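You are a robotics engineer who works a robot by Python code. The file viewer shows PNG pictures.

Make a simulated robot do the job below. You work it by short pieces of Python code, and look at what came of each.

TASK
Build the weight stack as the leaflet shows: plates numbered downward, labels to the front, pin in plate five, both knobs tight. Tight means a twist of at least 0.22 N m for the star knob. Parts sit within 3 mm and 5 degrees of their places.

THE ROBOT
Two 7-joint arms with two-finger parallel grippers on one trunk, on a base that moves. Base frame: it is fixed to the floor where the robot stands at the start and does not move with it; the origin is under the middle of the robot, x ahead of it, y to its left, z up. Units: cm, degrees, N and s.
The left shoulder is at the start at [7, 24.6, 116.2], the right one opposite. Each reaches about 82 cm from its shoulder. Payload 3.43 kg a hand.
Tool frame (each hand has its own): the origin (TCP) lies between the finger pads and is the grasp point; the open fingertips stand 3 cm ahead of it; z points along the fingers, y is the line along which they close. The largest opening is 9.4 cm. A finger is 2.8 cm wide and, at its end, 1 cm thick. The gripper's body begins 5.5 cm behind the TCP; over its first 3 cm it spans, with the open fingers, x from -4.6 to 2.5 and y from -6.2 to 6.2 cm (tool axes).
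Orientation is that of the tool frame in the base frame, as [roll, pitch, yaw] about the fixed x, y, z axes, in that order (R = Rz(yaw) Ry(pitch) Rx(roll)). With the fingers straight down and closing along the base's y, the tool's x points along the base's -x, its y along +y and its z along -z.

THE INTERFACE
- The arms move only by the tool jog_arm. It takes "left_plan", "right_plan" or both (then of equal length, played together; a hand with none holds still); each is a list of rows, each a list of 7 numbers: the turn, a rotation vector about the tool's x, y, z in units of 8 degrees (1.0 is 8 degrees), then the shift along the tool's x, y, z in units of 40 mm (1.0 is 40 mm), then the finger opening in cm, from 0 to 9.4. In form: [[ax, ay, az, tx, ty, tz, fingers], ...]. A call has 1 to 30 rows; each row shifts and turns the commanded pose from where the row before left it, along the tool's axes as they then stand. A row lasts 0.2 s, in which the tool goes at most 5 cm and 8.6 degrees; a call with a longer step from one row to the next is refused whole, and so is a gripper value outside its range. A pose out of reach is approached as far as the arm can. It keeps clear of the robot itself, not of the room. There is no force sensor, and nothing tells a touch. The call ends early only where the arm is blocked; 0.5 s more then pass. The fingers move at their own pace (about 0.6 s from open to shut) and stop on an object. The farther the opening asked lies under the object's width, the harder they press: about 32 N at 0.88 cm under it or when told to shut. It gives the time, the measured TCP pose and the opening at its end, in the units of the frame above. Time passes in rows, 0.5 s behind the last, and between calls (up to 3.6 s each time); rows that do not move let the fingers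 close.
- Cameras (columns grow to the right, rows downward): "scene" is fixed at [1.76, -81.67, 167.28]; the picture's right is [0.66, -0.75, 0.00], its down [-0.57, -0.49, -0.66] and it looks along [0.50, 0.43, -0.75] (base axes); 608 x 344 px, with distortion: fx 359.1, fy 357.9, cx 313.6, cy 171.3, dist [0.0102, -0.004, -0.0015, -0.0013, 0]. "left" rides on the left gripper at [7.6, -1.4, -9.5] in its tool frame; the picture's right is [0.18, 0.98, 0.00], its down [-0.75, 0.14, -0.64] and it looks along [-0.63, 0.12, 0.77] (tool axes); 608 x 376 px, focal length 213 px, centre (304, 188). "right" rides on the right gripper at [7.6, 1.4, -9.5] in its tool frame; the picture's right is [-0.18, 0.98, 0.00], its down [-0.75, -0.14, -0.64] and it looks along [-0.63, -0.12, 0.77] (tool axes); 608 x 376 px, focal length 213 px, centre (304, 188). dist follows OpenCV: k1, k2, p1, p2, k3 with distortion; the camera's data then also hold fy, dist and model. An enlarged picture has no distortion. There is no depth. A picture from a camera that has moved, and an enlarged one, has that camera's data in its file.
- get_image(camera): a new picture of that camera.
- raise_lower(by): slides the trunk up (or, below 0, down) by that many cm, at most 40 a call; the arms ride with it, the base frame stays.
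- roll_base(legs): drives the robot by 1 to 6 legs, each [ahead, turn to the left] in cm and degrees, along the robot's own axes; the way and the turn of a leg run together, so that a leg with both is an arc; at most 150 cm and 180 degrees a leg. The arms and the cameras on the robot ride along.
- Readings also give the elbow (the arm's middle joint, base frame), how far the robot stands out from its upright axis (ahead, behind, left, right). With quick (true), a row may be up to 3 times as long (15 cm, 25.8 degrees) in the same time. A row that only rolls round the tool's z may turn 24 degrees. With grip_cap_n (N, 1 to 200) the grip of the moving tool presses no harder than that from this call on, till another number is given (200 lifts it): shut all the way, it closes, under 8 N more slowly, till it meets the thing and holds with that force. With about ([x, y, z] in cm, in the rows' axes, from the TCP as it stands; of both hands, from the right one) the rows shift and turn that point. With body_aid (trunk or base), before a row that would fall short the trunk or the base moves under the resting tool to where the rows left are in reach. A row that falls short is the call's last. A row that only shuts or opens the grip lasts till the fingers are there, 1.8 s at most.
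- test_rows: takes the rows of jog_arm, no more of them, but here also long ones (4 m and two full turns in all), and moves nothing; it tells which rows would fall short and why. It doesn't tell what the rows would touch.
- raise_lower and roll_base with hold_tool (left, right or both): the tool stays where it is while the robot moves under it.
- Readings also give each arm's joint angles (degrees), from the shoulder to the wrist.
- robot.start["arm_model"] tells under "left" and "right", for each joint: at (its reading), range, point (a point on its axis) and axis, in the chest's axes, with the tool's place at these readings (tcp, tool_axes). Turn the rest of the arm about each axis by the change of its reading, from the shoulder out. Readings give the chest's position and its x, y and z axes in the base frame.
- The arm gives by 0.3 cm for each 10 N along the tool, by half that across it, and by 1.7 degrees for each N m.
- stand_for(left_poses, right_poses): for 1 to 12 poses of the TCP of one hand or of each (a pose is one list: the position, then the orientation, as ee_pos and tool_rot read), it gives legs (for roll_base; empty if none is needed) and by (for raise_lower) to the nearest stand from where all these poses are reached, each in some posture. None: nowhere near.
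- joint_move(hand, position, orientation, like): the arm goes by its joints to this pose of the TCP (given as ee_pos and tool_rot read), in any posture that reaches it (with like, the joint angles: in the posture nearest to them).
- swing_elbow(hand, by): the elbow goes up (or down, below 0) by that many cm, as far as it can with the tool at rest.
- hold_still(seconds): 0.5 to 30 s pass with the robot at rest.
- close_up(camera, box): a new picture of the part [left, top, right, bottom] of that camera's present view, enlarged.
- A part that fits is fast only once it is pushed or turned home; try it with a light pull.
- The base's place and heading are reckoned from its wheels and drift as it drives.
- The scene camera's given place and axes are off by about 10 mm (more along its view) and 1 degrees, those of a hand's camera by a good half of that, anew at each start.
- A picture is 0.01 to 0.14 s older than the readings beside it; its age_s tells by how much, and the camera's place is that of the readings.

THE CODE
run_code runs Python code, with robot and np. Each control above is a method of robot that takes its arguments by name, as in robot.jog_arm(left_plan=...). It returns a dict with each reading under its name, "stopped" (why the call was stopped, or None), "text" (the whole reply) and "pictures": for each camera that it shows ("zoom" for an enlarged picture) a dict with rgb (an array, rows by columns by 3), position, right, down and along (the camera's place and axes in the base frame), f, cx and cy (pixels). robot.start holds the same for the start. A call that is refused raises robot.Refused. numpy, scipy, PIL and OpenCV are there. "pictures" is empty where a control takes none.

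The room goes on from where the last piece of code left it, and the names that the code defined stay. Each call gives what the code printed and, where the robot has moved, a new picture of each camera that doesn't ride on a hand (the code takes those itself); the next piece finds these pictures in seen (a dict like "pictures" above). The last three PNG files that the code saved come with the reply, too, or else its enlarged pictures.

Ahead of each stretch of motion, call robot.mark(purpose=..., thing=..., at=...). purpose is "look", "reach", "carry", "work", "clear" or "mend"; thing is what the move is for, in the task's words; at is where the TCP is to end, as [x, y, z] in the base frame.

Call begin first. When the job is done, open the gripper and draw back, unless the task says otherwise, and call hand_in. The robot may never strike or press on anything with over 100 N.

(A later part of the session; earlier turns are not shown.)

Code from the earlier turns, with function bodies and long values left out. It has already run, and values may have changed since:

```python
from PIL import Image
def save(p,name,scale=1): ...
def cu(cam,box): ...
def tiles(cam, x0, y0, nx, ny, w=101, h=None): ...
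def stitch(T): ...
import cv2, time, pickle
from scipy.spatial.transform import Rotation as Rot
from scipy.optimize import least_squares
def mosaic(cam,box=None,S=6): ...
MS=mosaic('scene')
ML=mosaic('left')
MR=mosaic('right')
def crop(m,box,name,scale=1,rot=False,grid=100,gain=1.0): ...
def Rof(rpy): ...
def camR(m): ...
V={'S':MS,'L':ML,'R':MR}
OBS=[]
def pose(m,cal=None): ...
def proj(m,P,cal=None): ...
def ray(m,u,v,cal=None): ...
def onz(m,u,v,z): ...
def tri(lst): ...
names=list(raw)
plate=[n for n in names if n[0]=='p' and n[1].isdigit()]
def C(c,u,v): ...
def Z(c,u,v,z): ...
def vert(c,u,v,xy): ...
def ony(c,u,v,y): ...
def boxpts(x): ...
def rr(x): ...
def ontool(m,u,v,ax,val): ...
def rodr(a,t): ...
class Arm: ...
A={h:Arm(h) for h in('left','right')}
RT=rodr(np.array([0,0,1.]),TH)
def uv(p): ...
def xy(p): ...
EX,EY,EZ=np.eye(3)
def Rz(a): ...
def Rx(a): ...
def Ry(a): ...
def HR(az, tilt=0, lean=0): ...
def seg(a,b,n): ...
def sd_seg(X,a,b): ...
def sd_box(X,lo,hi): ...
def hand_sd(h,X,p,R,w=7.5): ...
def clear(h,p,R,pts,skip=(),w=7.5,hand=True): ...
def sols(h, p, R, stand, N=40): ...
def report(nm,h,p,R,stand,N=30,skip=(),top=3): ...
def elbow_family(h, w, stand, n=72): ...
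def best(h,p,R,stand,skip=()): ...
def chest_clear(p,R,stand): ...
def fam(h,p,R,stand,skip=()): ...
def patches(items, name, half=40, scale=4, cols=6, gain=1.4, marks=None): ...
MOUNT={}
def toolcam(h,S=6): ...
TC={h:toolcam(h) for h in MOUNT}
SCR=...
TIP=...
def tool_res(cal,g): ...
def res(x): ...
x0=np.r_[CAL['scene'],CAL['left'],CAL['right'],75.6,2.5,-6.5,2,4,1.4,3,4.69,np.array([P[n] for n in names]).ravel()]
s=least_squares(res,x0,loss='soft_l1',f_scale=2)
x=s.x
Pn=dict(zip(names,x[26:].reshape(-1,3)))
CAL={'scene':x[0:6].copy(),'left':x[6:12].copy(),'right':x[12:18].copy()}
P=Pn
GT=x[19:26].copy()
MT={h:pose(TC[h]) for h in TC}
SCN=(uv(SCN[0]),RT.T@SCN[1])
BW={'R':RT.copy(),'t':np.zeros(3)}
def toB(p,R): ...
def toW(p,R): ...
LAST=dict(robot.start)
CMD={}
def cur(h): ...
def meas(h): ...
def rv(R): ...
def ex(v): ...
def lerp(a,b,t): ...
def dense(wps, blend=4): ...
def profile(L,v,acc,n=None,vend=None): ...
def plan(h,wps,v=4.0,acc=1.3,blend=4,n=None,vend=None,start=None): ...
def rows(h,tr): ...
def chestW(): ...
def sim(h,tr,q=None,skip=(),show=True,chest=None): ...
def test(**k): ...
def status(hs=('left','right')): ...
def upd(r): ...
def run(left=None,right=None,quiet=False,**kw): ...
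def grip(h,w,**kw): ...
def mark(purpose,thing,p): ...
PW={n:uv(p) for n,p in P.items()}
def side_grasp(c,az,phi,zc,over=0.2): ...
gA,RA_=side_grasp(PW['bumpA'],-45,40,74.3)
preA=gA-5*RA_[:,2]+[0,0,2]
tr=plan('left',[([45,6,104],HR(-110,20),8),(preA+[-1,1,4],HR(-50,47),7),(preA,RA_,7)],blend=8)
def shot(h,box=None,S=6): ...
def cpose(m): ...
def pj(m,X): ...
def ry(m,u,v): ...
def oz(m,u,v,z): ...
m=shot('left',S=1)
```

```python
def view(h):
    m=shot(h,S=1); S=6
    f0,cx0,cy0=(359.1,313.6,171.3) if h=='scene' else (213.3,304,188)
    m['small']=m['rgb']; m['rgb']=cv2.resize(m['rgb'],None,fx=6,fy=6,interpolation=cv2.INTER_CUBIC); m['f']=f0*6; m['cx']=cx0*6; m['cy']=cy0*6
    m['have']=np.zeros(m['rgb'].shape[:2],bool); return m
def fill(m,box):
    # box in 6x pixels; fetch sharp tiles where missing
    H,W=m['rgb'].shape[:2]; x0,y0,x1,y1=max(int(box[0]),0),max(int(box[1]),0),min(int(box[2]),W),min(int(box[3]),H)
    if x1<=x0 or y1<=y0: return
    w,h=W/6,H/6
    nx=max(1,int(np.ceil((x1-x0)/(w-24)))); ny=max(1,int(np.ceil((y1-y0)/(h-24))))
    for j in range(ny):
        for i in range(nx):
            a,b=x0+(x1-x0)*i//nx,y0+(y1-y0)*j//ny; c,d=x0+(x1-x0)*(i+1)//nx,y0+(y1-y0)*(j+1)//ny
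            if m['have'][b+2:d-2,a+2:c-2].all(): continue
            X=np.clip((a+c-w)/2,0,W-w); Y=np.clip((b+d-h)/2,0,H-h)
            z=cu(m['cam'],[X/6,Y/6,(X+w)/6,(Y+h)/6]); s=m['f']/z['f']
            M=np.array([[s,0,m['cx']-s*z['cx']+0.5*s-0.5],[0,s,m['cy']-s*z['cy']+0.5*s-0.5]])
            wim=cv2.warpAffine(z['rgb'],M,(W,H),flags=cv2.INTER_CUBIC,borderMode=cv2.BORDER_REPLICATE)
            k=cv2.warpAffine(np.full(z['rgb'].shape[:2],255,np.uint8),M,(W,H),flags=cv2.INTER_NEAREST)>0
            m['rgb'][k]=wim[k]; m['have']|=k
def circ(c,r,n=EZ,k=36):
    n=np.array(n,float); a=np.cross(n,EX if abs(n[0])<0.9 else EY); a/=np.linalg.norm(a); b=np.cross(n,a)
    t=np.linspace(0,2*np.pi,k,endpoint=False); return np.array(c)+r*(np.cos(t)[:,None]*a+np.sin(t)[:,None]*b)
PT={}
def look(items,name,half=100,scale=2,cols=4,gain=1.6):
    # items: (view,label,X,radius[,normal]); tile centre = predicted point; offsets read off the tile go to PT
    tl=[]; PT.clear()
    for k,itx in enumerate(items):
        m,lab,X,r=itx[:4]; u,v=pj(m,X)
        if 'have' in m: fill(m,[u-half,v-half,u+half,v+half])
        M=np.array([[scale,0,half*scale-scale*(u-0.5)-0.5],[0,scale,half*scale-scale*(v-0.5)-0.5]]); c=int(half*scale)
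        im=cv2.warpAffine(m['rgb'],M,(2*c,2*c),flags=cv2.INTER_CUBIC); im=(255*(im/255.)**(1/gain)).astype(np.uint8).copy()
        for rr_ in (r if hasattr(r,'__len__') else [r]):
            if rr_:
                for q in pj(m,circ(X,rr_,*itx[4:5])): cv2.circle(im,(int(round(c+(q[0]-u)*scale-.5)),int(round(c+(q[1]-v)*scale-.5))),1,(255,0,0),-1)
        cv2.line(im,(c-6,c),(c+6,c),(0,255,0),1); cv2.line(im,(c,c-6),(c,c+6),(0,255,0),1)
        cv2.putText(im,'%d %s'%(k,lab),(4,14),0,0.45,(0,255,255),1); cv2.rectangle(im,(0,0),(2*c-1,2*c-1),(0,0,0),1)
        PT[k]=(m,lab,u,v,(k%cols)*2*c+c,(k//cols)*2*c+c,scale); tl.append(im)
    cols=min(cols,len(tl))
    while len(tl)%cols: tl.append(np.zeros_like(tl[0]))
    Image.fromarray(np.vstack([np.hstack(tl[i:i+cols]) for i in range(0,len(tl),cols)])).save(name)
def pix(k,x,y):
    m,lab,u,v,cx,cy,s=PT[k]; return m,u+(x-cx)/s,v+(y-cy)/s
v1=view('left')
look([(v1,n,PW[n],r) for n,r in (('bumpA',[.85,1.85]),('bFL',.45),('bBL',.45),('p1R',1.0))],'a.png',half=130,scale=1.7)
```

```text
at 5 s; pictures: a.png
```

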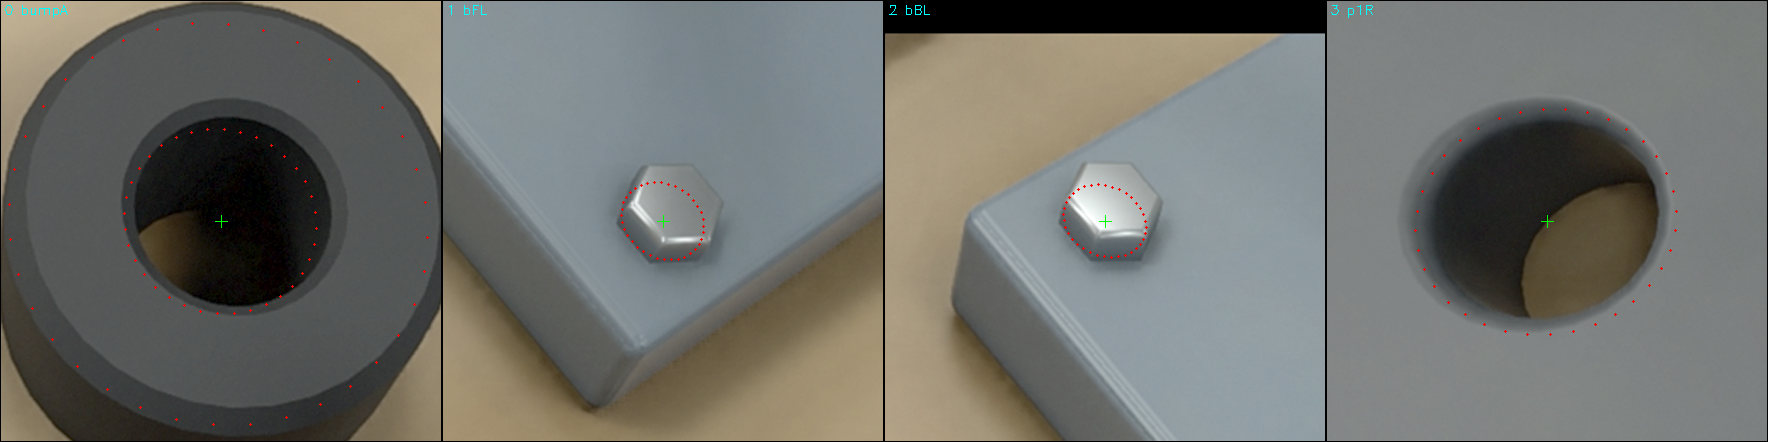

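```python
# general fit in W
for m in (ML,MR):
    h=m['cam']; s_=1 if h=='right' else -1
    R=camR(m)@MOUNT[h][1].T; p=m['position']-R@np.array([7.6,1.4*s_,-9.5]); m['B']=((p+m['tp'])/2,R); m['T']=toW(*m['B']); m['st']=0
v1['st']=0; MS['st']=0
STAND=0; SB={0:(RT.copy(),np.zeros(3))}
OB=[(V[vn],p,u,v,1.0) for vn,p,u,v,s in OBS]
def add(k,x,y,name=None,sig=1.5):
    m,u,v=pix(k,x,y); OB.append((m,name or PT[k][1],u,v,sig))
add(0,234,206);add(1,678,201);add(2,1117,196);add(3,1539,214)
NOM={h:(np.array([7.6,1.4*(1 if h=='right' else -1),-9.5]),MOUNT[h][1]) for h in TC}
SNOM=(uv(MS['position']),RT.T@camR(MS))
PAIRS=[('p5R','p5L'),('p3N','p3F'),('p6L','p6R'),('p4L','p4R'),('p7L','p7R'),('p1L','p1R'),('p2L','p2R'),('cbL','cbR'),('rodL','rodR')]
LEVEL=[plate,['bFL','bBL','bFR','bBR'],['rodL','rodR'],['bumpA','bumpB']]
OB.append((MS,'rodL',*C('SA',648,149)[1:],1.0)); PW['rodL']=PW['rodR']+[0,15,0]
from scipy.sparse import lil_matrix
def BA(show=True):
    global SCN,GT
    views=[]; 
    for o in OB:
        if o[0]['cam']!='scene' and not any(o[0] is w for w in views): views.append(o[0])
    nm=sorted({o[1] for o in OB}); ni={n:i for i,n in enumerate(nm)}; sts=sorted(k for k in SB if k>0)
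    vi=np.array([-1 if o[0]['cam']=='scene' else [o[0] is w for w in views].index(True) for o in OB]); pi=np.array([ni[o[1]] for o in OB])
    UV=np.array([[(o[2]-o[0]['cx'])/o[0]['f'],(o[3]-o[0]['cy'])/o[0]['f']] for o in OB]); Wt=np.array([o[0]['f']/o[4] for o in OB])
    nv=len(views); a0=25; a1=a0+6*nv; a2=a1+4*len(sts)
    def unpack(x):
        mt={h:(NOM[h][0]+x[i:i+3],NOM[h][1]@ex(x[i+3:i+6])) for h,i in (('left',6),('right',12))}
        sc=(SNOM[0]+SNOM[1]@x[:3],SNOM[1]@ex(x[3:6])); sb={0:SB[0]}
        for j,k in enumerate(sts):
            d=x[a1+4*j:a1+4*j+4]; Rd=Rz(d[3]); c=np.array([60,-17,0.]); sb[k]=(SB[k][0]@Rd,SB[k][1]+SB[k][0]@(c-Rd@c+d[:3]))
        T=[]
        for j,m in enumerate(views):
            R,t=sb[m['st']]; d=x[a0+6*j:a0+6*j+6]; T.append((R.T@(m['B'][0]-t)+d[:3],ex(d[3:])@R.T@m['B'][1]))
        return mt,sc,sb,T,x[a2:].reshape(-1,3)
    def f(x):
        mt,sc,sb,T,X=unpack(x)
        cp=np.array([T[j][0]+T[j][1]@mt[m['cam']][0] for j,m in enumerate(views)]+[sc[0]]); cR=np.array([T[j][1]@mt[m['cam']][1] for j,m in enumerate(views)]+[sc[1]])
        q=np.einsum('ni,nij->nj',X[pi]-cp[vi],cR[vi]); r=[((q[:,:2]/q[:,2:]-UV)*Wt[:,None]).ravel()]
        xs,zs,y1,y2,tw,tz,hw=x[18:25]
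        for h in TC:
            Y=(np.array([[xs,-y2,zs],[xs,-y1,zs],[xs,y1,zs],[xs,y2,zs],[tw,-hw,tz],[-tw,-hw,tz],[tw,hw,tz],[-tw,hw,tz]])-mt[h][0])@mt[h][1]
            r.append(((Y[:,:2]/Y[:,2:]*1279.8+[1824,1128]-np.array(SCR[h]+TIP[h]))/2.5).ravel())
        r.append([(xs-2.5)/0.3,(tw-1.4)/0.04,(tz-3.0)/0.1,(hw-4.72)/0.1])
        r+=[x[:6]/[.7,.7,1.2,.7,.7,.7],x[6:18]/.4,(x[a0:a1].reshape(-1,6)/[.06,.06,.06,.1,.1,.1]).ravel(),(x[a1:a2].reshape(-1,4)/[2,2,.05,2]).ravel()]
        r.append([(np.linalg.norm(X[ni[a]]-X[ni[b]])-15)/0.03 for a,b in PAIRS if a in ni and b in ni])
        for L in LEVEL:
            z=X[[ni[n] for n in L if n in ni],2]; r.append((z-z.mean())/0.04)
        r.append((X-np.array([PW[n] for n in nm])).ravel()/10)
        return np.concatenate(r)
    x0=np.zeros(a2+3*len(nm)); x0[a2:]=np.array([PW[n] for n in nm]).ravel(); x0[18:25]=GT
    x0[:3]=(SCN[0]-SNOM[0])@SNOM[1]; x0[3:6]=rv(SNOM[1].T@SCN[1])
    for h,i in (('left',6),('right',12)): x0[i:i+3]=MT[h][0]-NOM[h][0]; x0[i+3:i+6]=rv(NOM[h][1].T@MT[h][1])
    s=least_squares(f,x0,loss='soft_l1',f_scale=2,max_nfev=25); mt,SCN,sb,T,X=unpack(s.x); MT.update(mt); GT=s.x[18:25]; SB.update(sb)
    for m,t in zip(views,T): m['T']=t
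    PW.update(dict(zip(nm,X))); BW['R'],BW['t']=SB[STAND]
    e=np.linalg.norm(s.fun[:2*len(OB)].reshape(-1,2),axis=1)
    if show:
        print('cal',s.x[:18].reshape(3,6),GT); print('rms',np.sqrt((e**2).mean()),[(OB[i][1],int(vi[i]),round(e[i],1)) for i in np.argsort(-e)[:4]])
        print('view corr',s.x[a0:a1].reshape(-1,6)[-4:]); print('stand corr',s.x[a1:a2].reshape(-1,4))
t=time.time(); BA(); print(time.time()-t)
for n in ('bumpA','rodR','rodL','bFL','bBL','bFR','bBR','leafR','standC','p5R','p1R'): print(n,PW[n])
```

```text
cal [[ 0.32  -0.753 -0.517  0.023 -0.823 -0.231]
 [ 0.171  0.195  0.351  0.236 -0.686 -0.115]
 [-0.473  0.238  0.182 -0.041 -0.043 -0.638]] [ 2.476 -6.481  2.173  3.96   1.396  2.969  4.804]
rms 0.6389474345989836 [('knob1', 0, np.float64(2.5)), ('knob2', 1, np.float64(2.4)), ('knob1', 1, np.float64(2.0)), ('knob1', -1, np.float64(1.8))]
view corr [[-0.047 -0.003  0.027 -0.007  0.06  -0.011]
 [ 0.046  0.005 -0.021  0.01  -0.04  -0.033]
 [-0.003 -0.002 -0.01   0.024 -0.006 -0.036]]
stand corr []
1.1223323345184326
bumpA [54.136  5.949 76.479]
rodR [ 60.097 -24.633 106.66 ]
rodL [ 60.024  -9.633 106.66 ]
bFL [56.071 -5.891 75.498]
bBL [64.06  -5.863 75.49 ]
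bFR [ 56.143 -28.382  75.495]
bBR [ 64.135 -28.354  75.497]
leafR [68.384 -7.917 74.209]
standC [87.32  -7.724 74.328]
p5R [ 76.965 -29.928  75.623]
p1R [62.171 15.939 75.601]
at 5 s; pictures: none, as the robot has not moved
```

```python
TZ=74.25
gA,RA_=side_grasp(PW['bumpA'],-45,40,TZ+0.35)
run(left=plan('left',[(gA,RA_,6.0)],v=2.5,acc=1.0))
grip('left',0)
vg=view('left'); look([(vg,'bumpA',PW['bumpA'],[.85,1.0,1.8])],'a.png',half=260,scale=1.5)
```

```text
left at [53.31  6.76 77.53] dp [ 0.02 -0.03 -0.07] dr [ 0.1   0.19 -0.18] w 5.99 q [66. 34. 77. 92. 27. 22. 36.] el [ 25.  42. 105.]
chest [ -0.    0.1 116.2] t 6.8
left at [53.31  6.79 77.53] dp [ 0.02 -0.   -0.07] dr [ 0.1   0.19 -0.18] w 3.87 q [66. 34. 77. 92. 27. 22. 36.] el [ 25.  42. 105.]
chest [ -0.    0.1 116.2] t 7.8
at 8 s; pictures: scene, a.png
```

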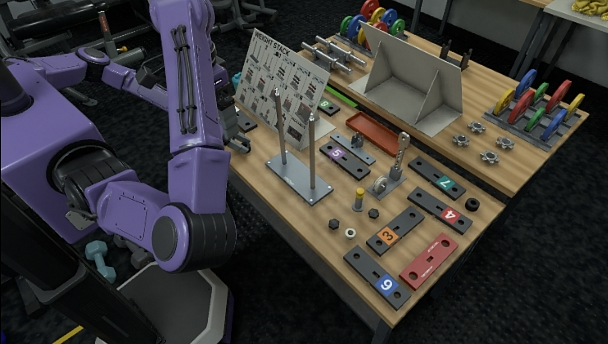

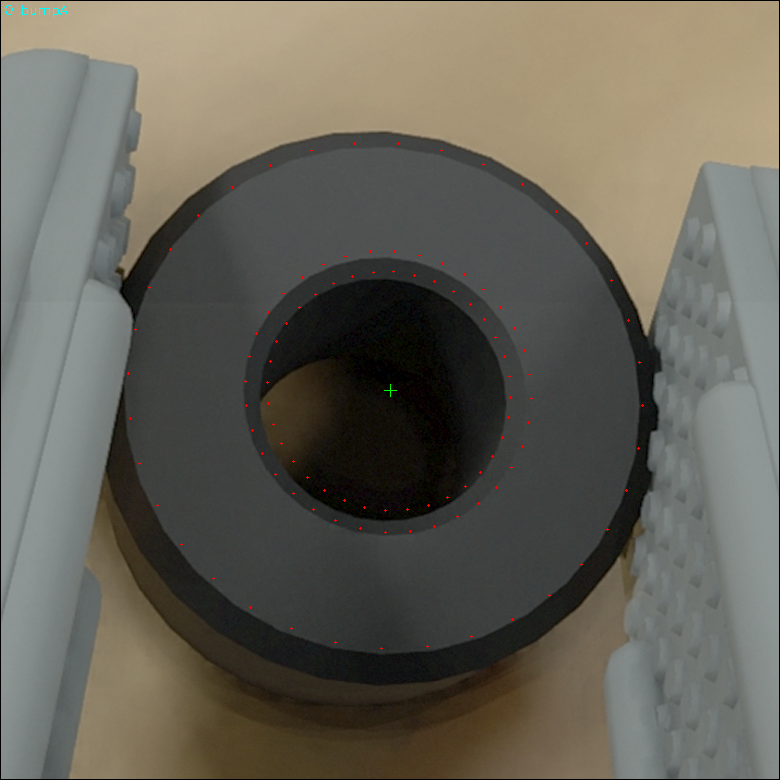

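```python
def inhand(m,X): return (np.array(X)-m['T'][0])@m['T'][1]
hA=inhand(vg,oz(*pix(0,385,396),PW['bumpA'][2])); print(hA)
def tcp_for(X,loc,R): return np.array(X,float)-R@loc
hov=tcp_for([*PW['rodL'][:2],106.66+2.23+1.0],hA,RA_)
tr=plan('left',[(gA+[0.5,-2,12],),(hov+[-3.5,5.5,2.0],),(hov+[0,0,1],),(hov,)],blend=[8,3,1])
sim('left',tr); mark('carry','bumper',tcp_for([*PW['rodL'][:2],75.25+2.23],hA,RA_)); run(left=tr)
v2=view('left'); Xb=v2['T'][0]+v2['T'][1]@hA
look([(v2,'bumpA',Xb,[.85,1.0,1.8]),(v2,'rodL',PW['rodL'],.35)],'a.png',half=260,scale=1.5); save(dict(rgb=v2['small']),'b.png',2)
```

```text
[-0.057 -0.013  1.581]
left rows 14 err 0.01 lim 32 q [103.   9.  86.  81.  67.  51.  16.] el [ 32.  31. 122.] [(1.15, 'rodL', 'fing', 13), (8.92, 'rodL', 'body', 13), (11.92, 'rodL', 'body2', 13), (12.17, 'leaf', 'fing', 0)]
left at [ 59.06  -8.99 111.05] dp [-0.12 -0.18  0.1 ] dr [ 0.1   0.19 -0.18] w 3.87 q [102.  10.  87.  81.  67.  52.  15.] el [ 32.  30. 122.]
chest [ -0.    0.1 116.2] t 11.2
at 11 s; pictures: scene, a.png, b.png
```

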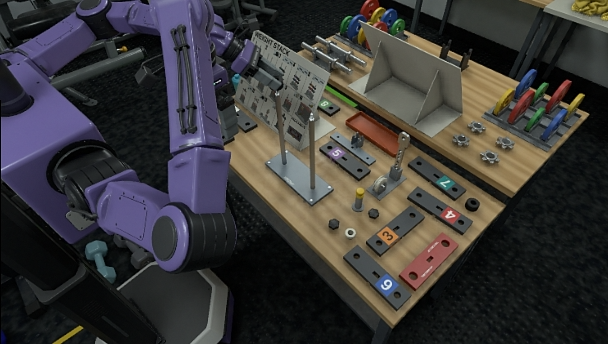

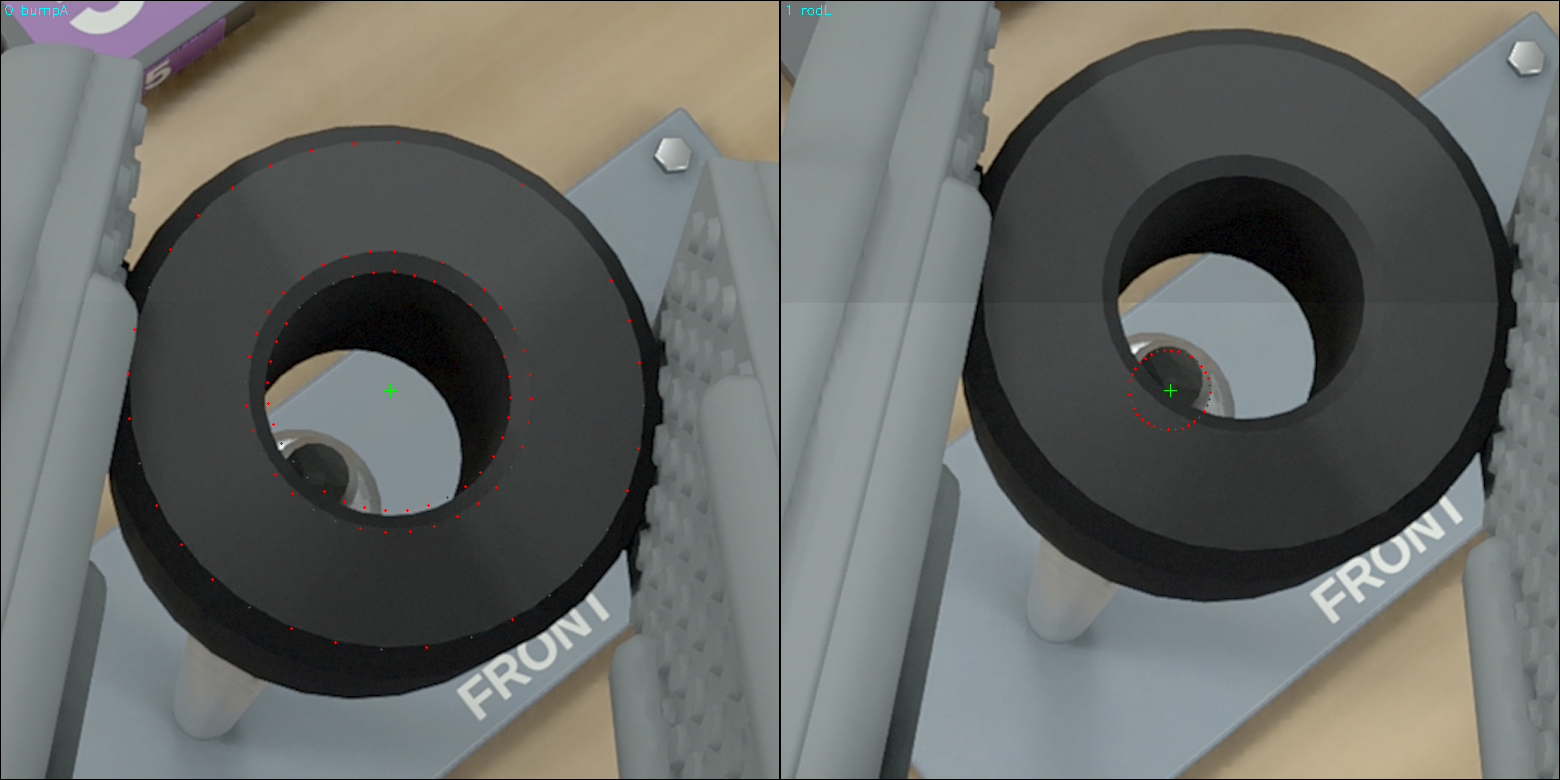

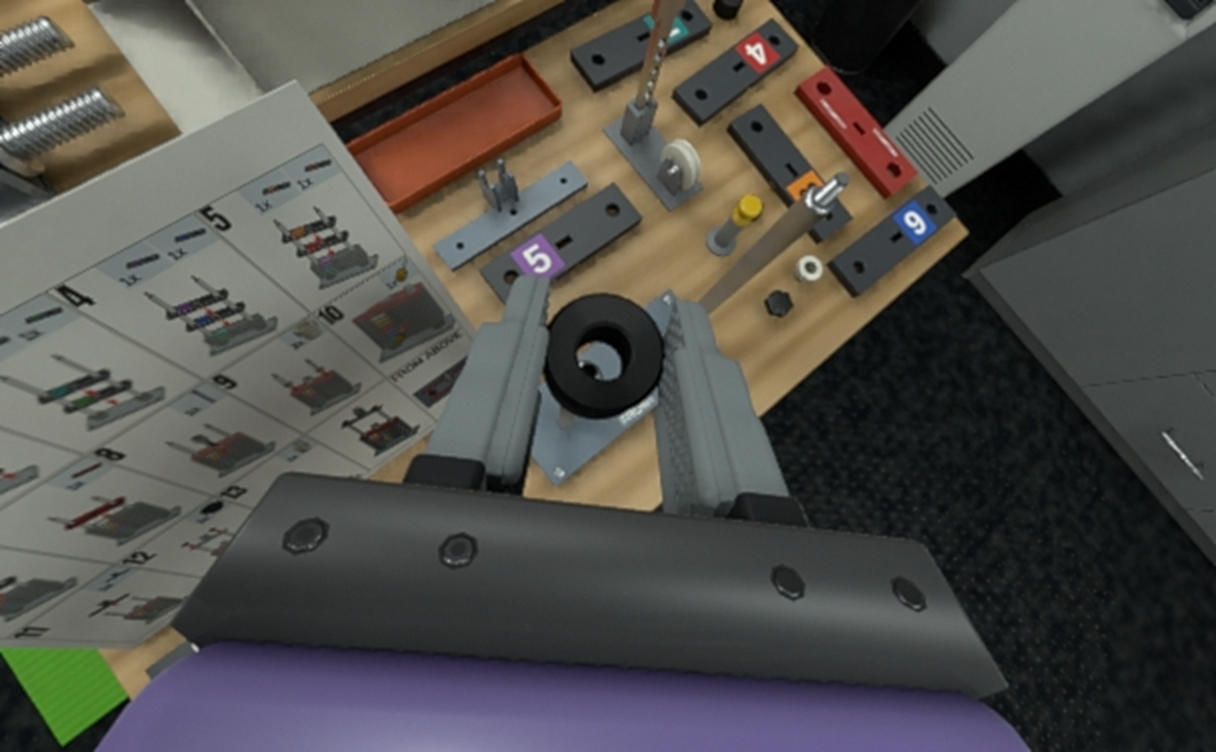

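```python
v2['st']=0; add(1,1168,381,sig=2)
L=['rodR','bBR','bFL','p5R','cbL','cbR','p7L','p4L','p4R','p3F','p6L','p6R','tpN','bush','p6c1','p6c3']
look([(v2,n,PW[n],{'r':.32,'b':.45,'c':.5,'t':1.3}.get(n[0],1.0) if n not in('bush','p6c1','p6c3') else (0.88 if n=='bush' else 0)) for n in L],'a.png',half=50,scale=3,cols=6)
```

```text
at 11 s; pictures: a.png
```

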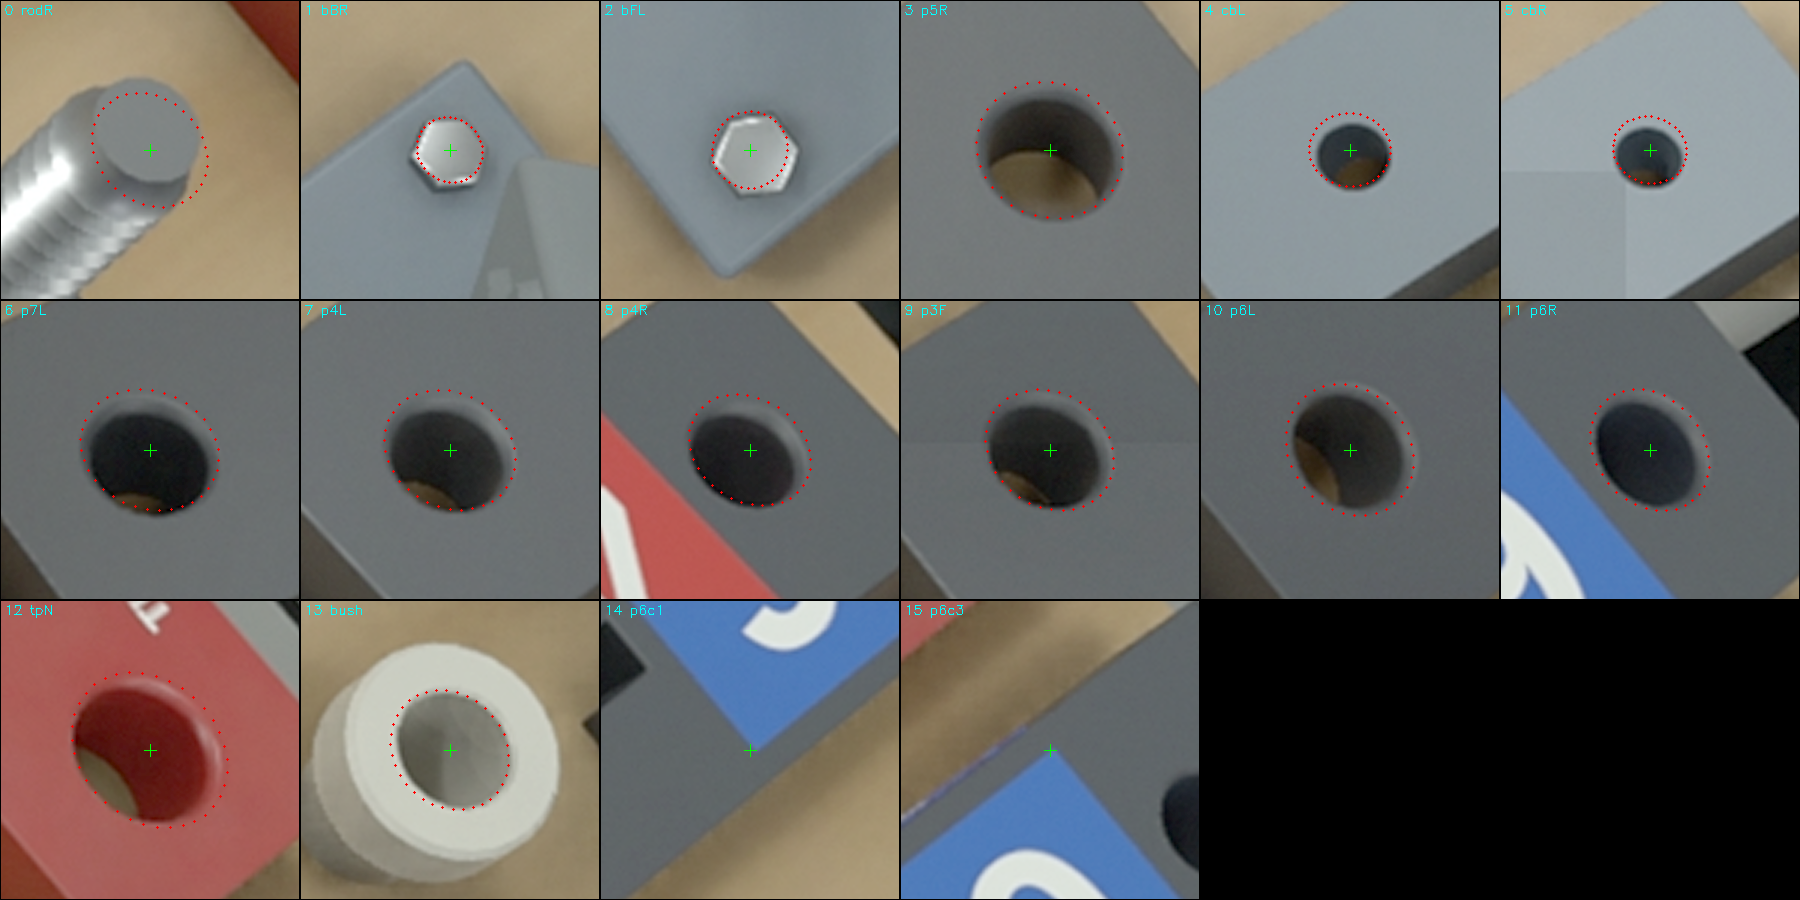

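```python
for k,(a,b) in enumerate([(146,129),(451,151),(757,155),(1052,155),(1353,156),(1648,157),(150,456),(449,455),(749,453),(1049,452),(1353,448),(1651,448),(147,748),(454,750),(755,748),(1052,750)]): add(k,a,b,sig=1.2)
ub_,vb_=pj(v2,Xb)
BA()
print(PW['rodL'],PW['rodR'],PW['bFL'])
Xb=oz(v2,ub_-0.3,vb_+0.3,v2['T'][0][2]+(Xb[2]-toW(*v2['B'])[0][2])); d=PW['rodL']-Xb; print('bumper top',Xb,'corr',d)
```

```text
cal [[ 0.453 -0.798 -0.527 -0.004 -0.882 -0.206]
 [ 0.126  0.207  0.34   0.321 -0.707 -0.083]
 [-0.512  0.227  0.175  0.012 -0.036 -0.645]] [ 2.466 -6.5    2.16   3.937  1.39   2.926  4.787]
rms 0.6135075119716606 [('knob2', 1, np.float64(2.5)), ('knob1', 0, np.float64(2.5)), ('knob1', 1, np.float64(2.1)), ('knob1', -1, np.float64(1.8))]
view corr [[-0.04  -0.001  0.036 -0.008  0.043  0.025]
 [ 0.048 -0.002 -0.008  0.004 -0.052 -0.036]
 [ 0.001 -0.009 -0.011  0.021  0.001 -0.039]
 [-0.012  0.012 -0.02   0.007 -0.058 -0.041]]
stand corr []
[ 60.072  -9.645 106.645] [ 60.154 -24.65  106.645] [56.06  -5.898 75.489]
bumper top [ 59.933  -9.823 110.024] corr [ 0.139  0.178 -3.379]
at 11 s; pictures: none, as the robot has not moved
```

```python
c0=cur('left')[0]; dd=np.array([d[0],d[1],0])*0.8
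mark('carry','bumper',tcp_for([*PW['rodL'][:2],75.25+2.23],hA,RA_))
run(left=plan('left',[(c0+dd+[0,0,-0.8],),(c0+dd+[0,0,-4.8],)],v=0.9,acc=0.5,blend=0.5))
v3=view('left'); Xb=v3['T'][0]+v3['T'][1]@hA; print(Xb)
look([(v3,'bumpA',Xb,[.85,1.0,1.8]),(v3,'rodL',PW['rodL'],.3)],'a.png',half=260,scale=1.2)
```

```text
left at [ 59.32  -8.93 106.23] dp [ 0.02 -0.26  0.08] dr [ 0.1   0.19 -0.18] w 3.87 q [98. 10. 84. 82. 62. 48. 19.] el [ 33.  31. 120.]
chest [ -0.    0.1 116.2] t 13.1
[ 60.176  -9.715 105.134]
at 13 s; pictures: scene, a.png
```

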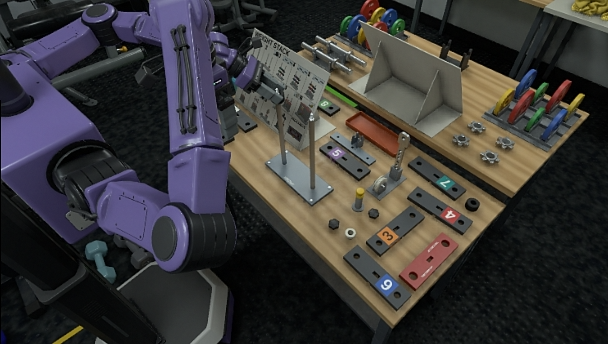

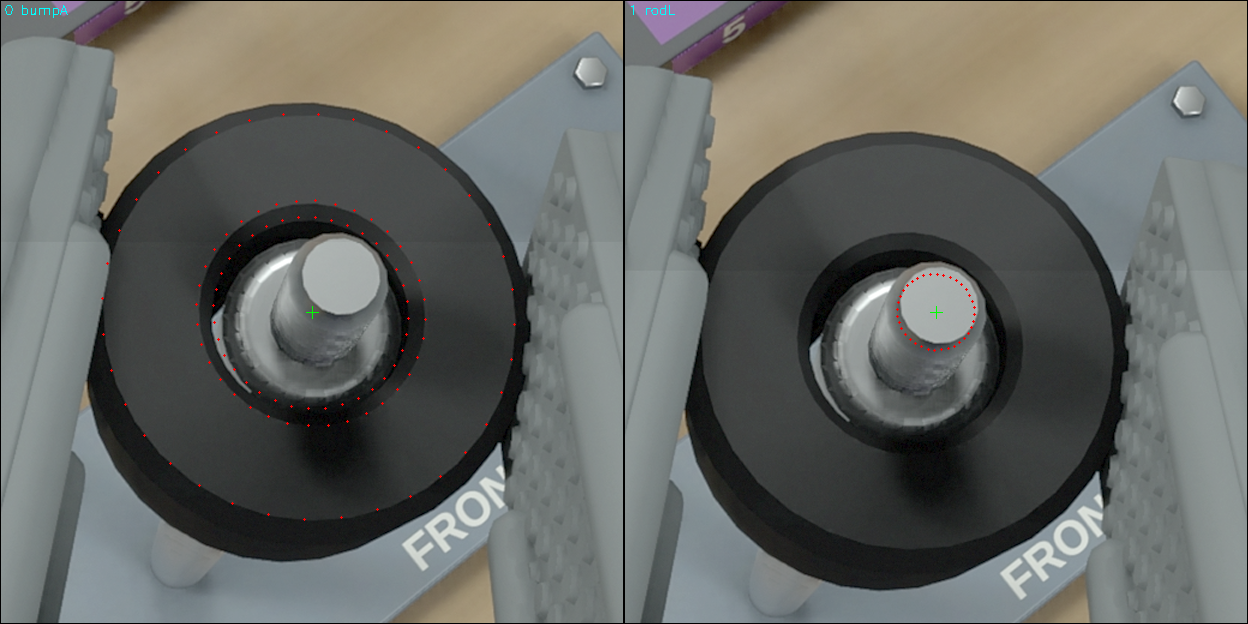

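```python
c0=cur('left')[0]; end=tcp_for([*PW['rodL'][:2],75.25+2.23],hA,RA_)+[0,0.08,0]; print(c0,end)
tr=plan('left',[(end+[0,0,-0.3],)],v=3.0,acc=1.0,vend=0.5); sim('left',tr)
run(left=tr)
v3=view('left'); Xb=v3['T'][0]+v3['T'][1]@hA; print(Xb); save(dict(rgb=v3['small']),'b.png',2)
look([(v3,'bumpA',Xb,[.85,1.0,1.8]),(v3,'bFL',PW['bFL'],.45),(v3,'bBL',PW['bBL'],.45)],'a.png',half=260,scale=1.0)
```

```text
[ 59.295  -8.67  106.15 ] [59.233 -8.744 78.54 ]
left rows 14 err 0.00 lim 24 q [68.  1. 75. 60. 39. 23. 34.] el [ 31.  26. 104.] [(-1.25, 'rodL', 'fing', 0), (1.99, 'rodL', 'cam', 11), (3.17, 'rodL', 'body', 9), (5.05, 'rodL', 'body2', 3)]
left at [59.21 -9.   78.71] dp [-0.03 -0.26  0.47] dr [-0.03 -0.12 -0.12] w 3.87 q [68.  1. 75. 62. 38. 24. 34.] el [ 31.  26. 105.]
chest [ -0.1   0.2 116.2] t 16.3
[60.101 -9.786 77.697]
at 16 s; pictures: scene, b.png, a.png
```

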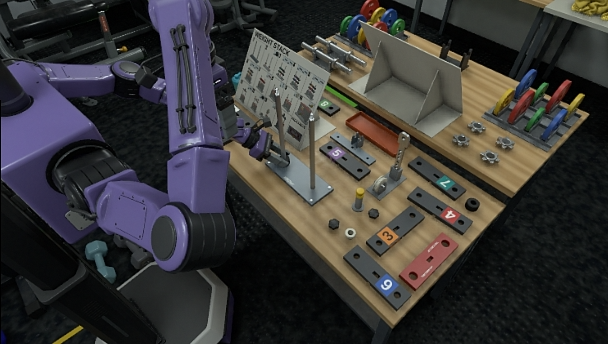

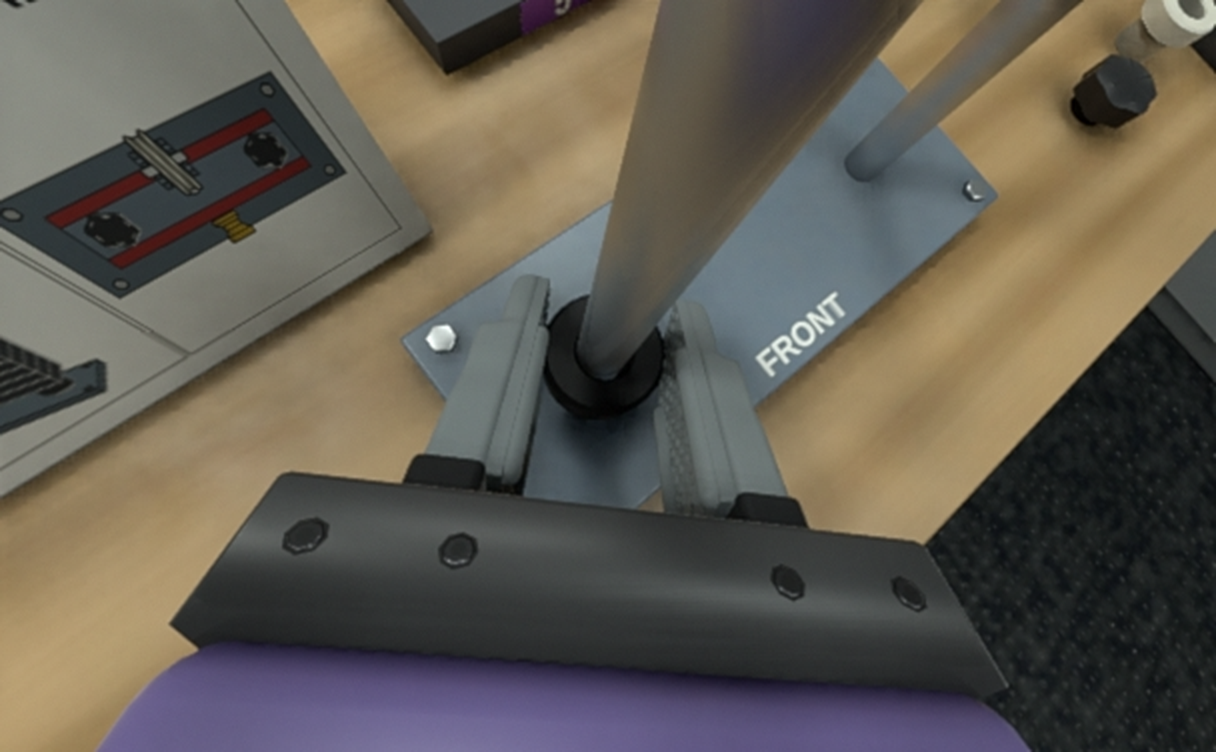

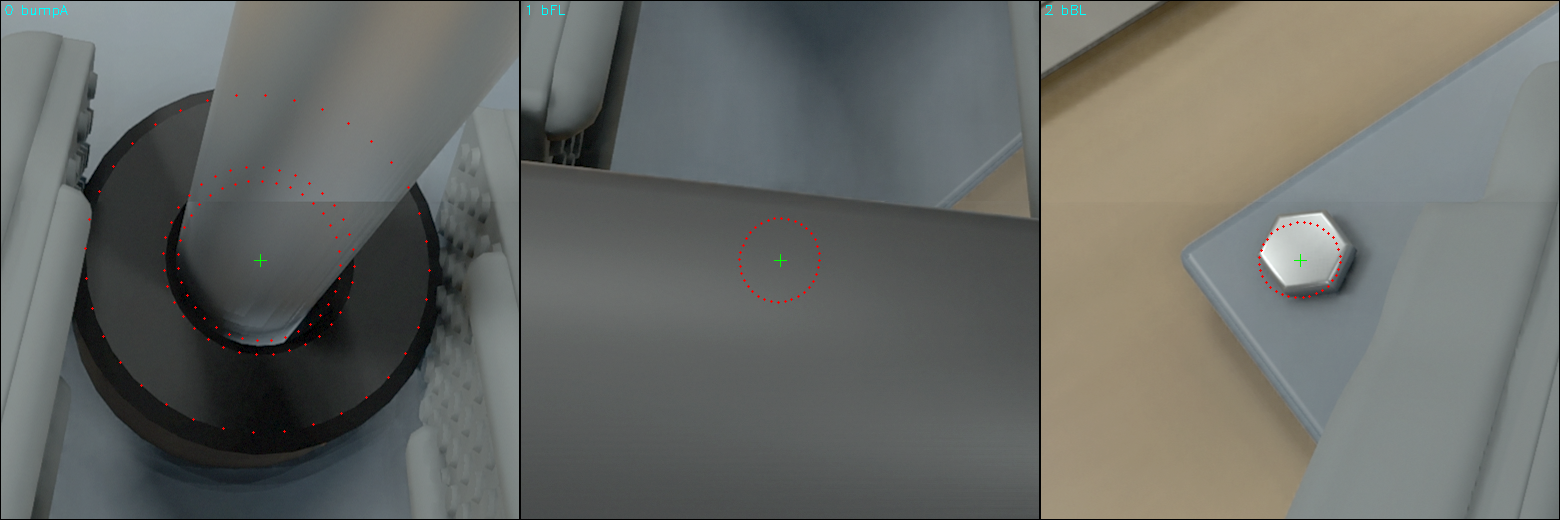

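```python
vs=view('scene'); fill(vs,[900,350,1900,1050])
im=crop(vs,[900,350,1900,1050],'a.png',1.8,gain=1.5,grid=0)
p,R=meas('left')
def drawpts(im,m,X,x0,y0,s,col=(255,0,0)):
    for q in pj(m,X): cv2.circle(im,(int((q[0]-x0)*s),int((q[1]-y0)*s)),1,col,-1)
def boxedges(lo,hi,n=20):
    c=np.array([[x,y,z] for x in(lo[0],hi[0]) for y in(lo[1],hi[1]) for z in(lo[2],hi[2])])
    return np.vstack([seg(c[i],c[j],n) for i in range(8) for j in range(i) if (c[i]!=c[j]).sum()==1])
drawpts(im,vs,boxedges([-4.6,-6.2,-8.5],[2.5,6.2,-5.5])@R.T+p,900,350,1.8)
drawpts(im,vs,circ([0,0,-13.5],4.3,k=80)@R.T+p,900,350,1.8,(0,255,0))
w=p-19*R[:,2]; drawpts(im,vs,circ(w,5.2,w-SCN[0],80),900,350,1.8,(255,255,0))
Image.fromarray(im).save('a.png')
vr=view('right'); save(dict(rgb=vr['small']),'b.png',2)
```

```text
at 16 s; pictures: a.png, b.png
```

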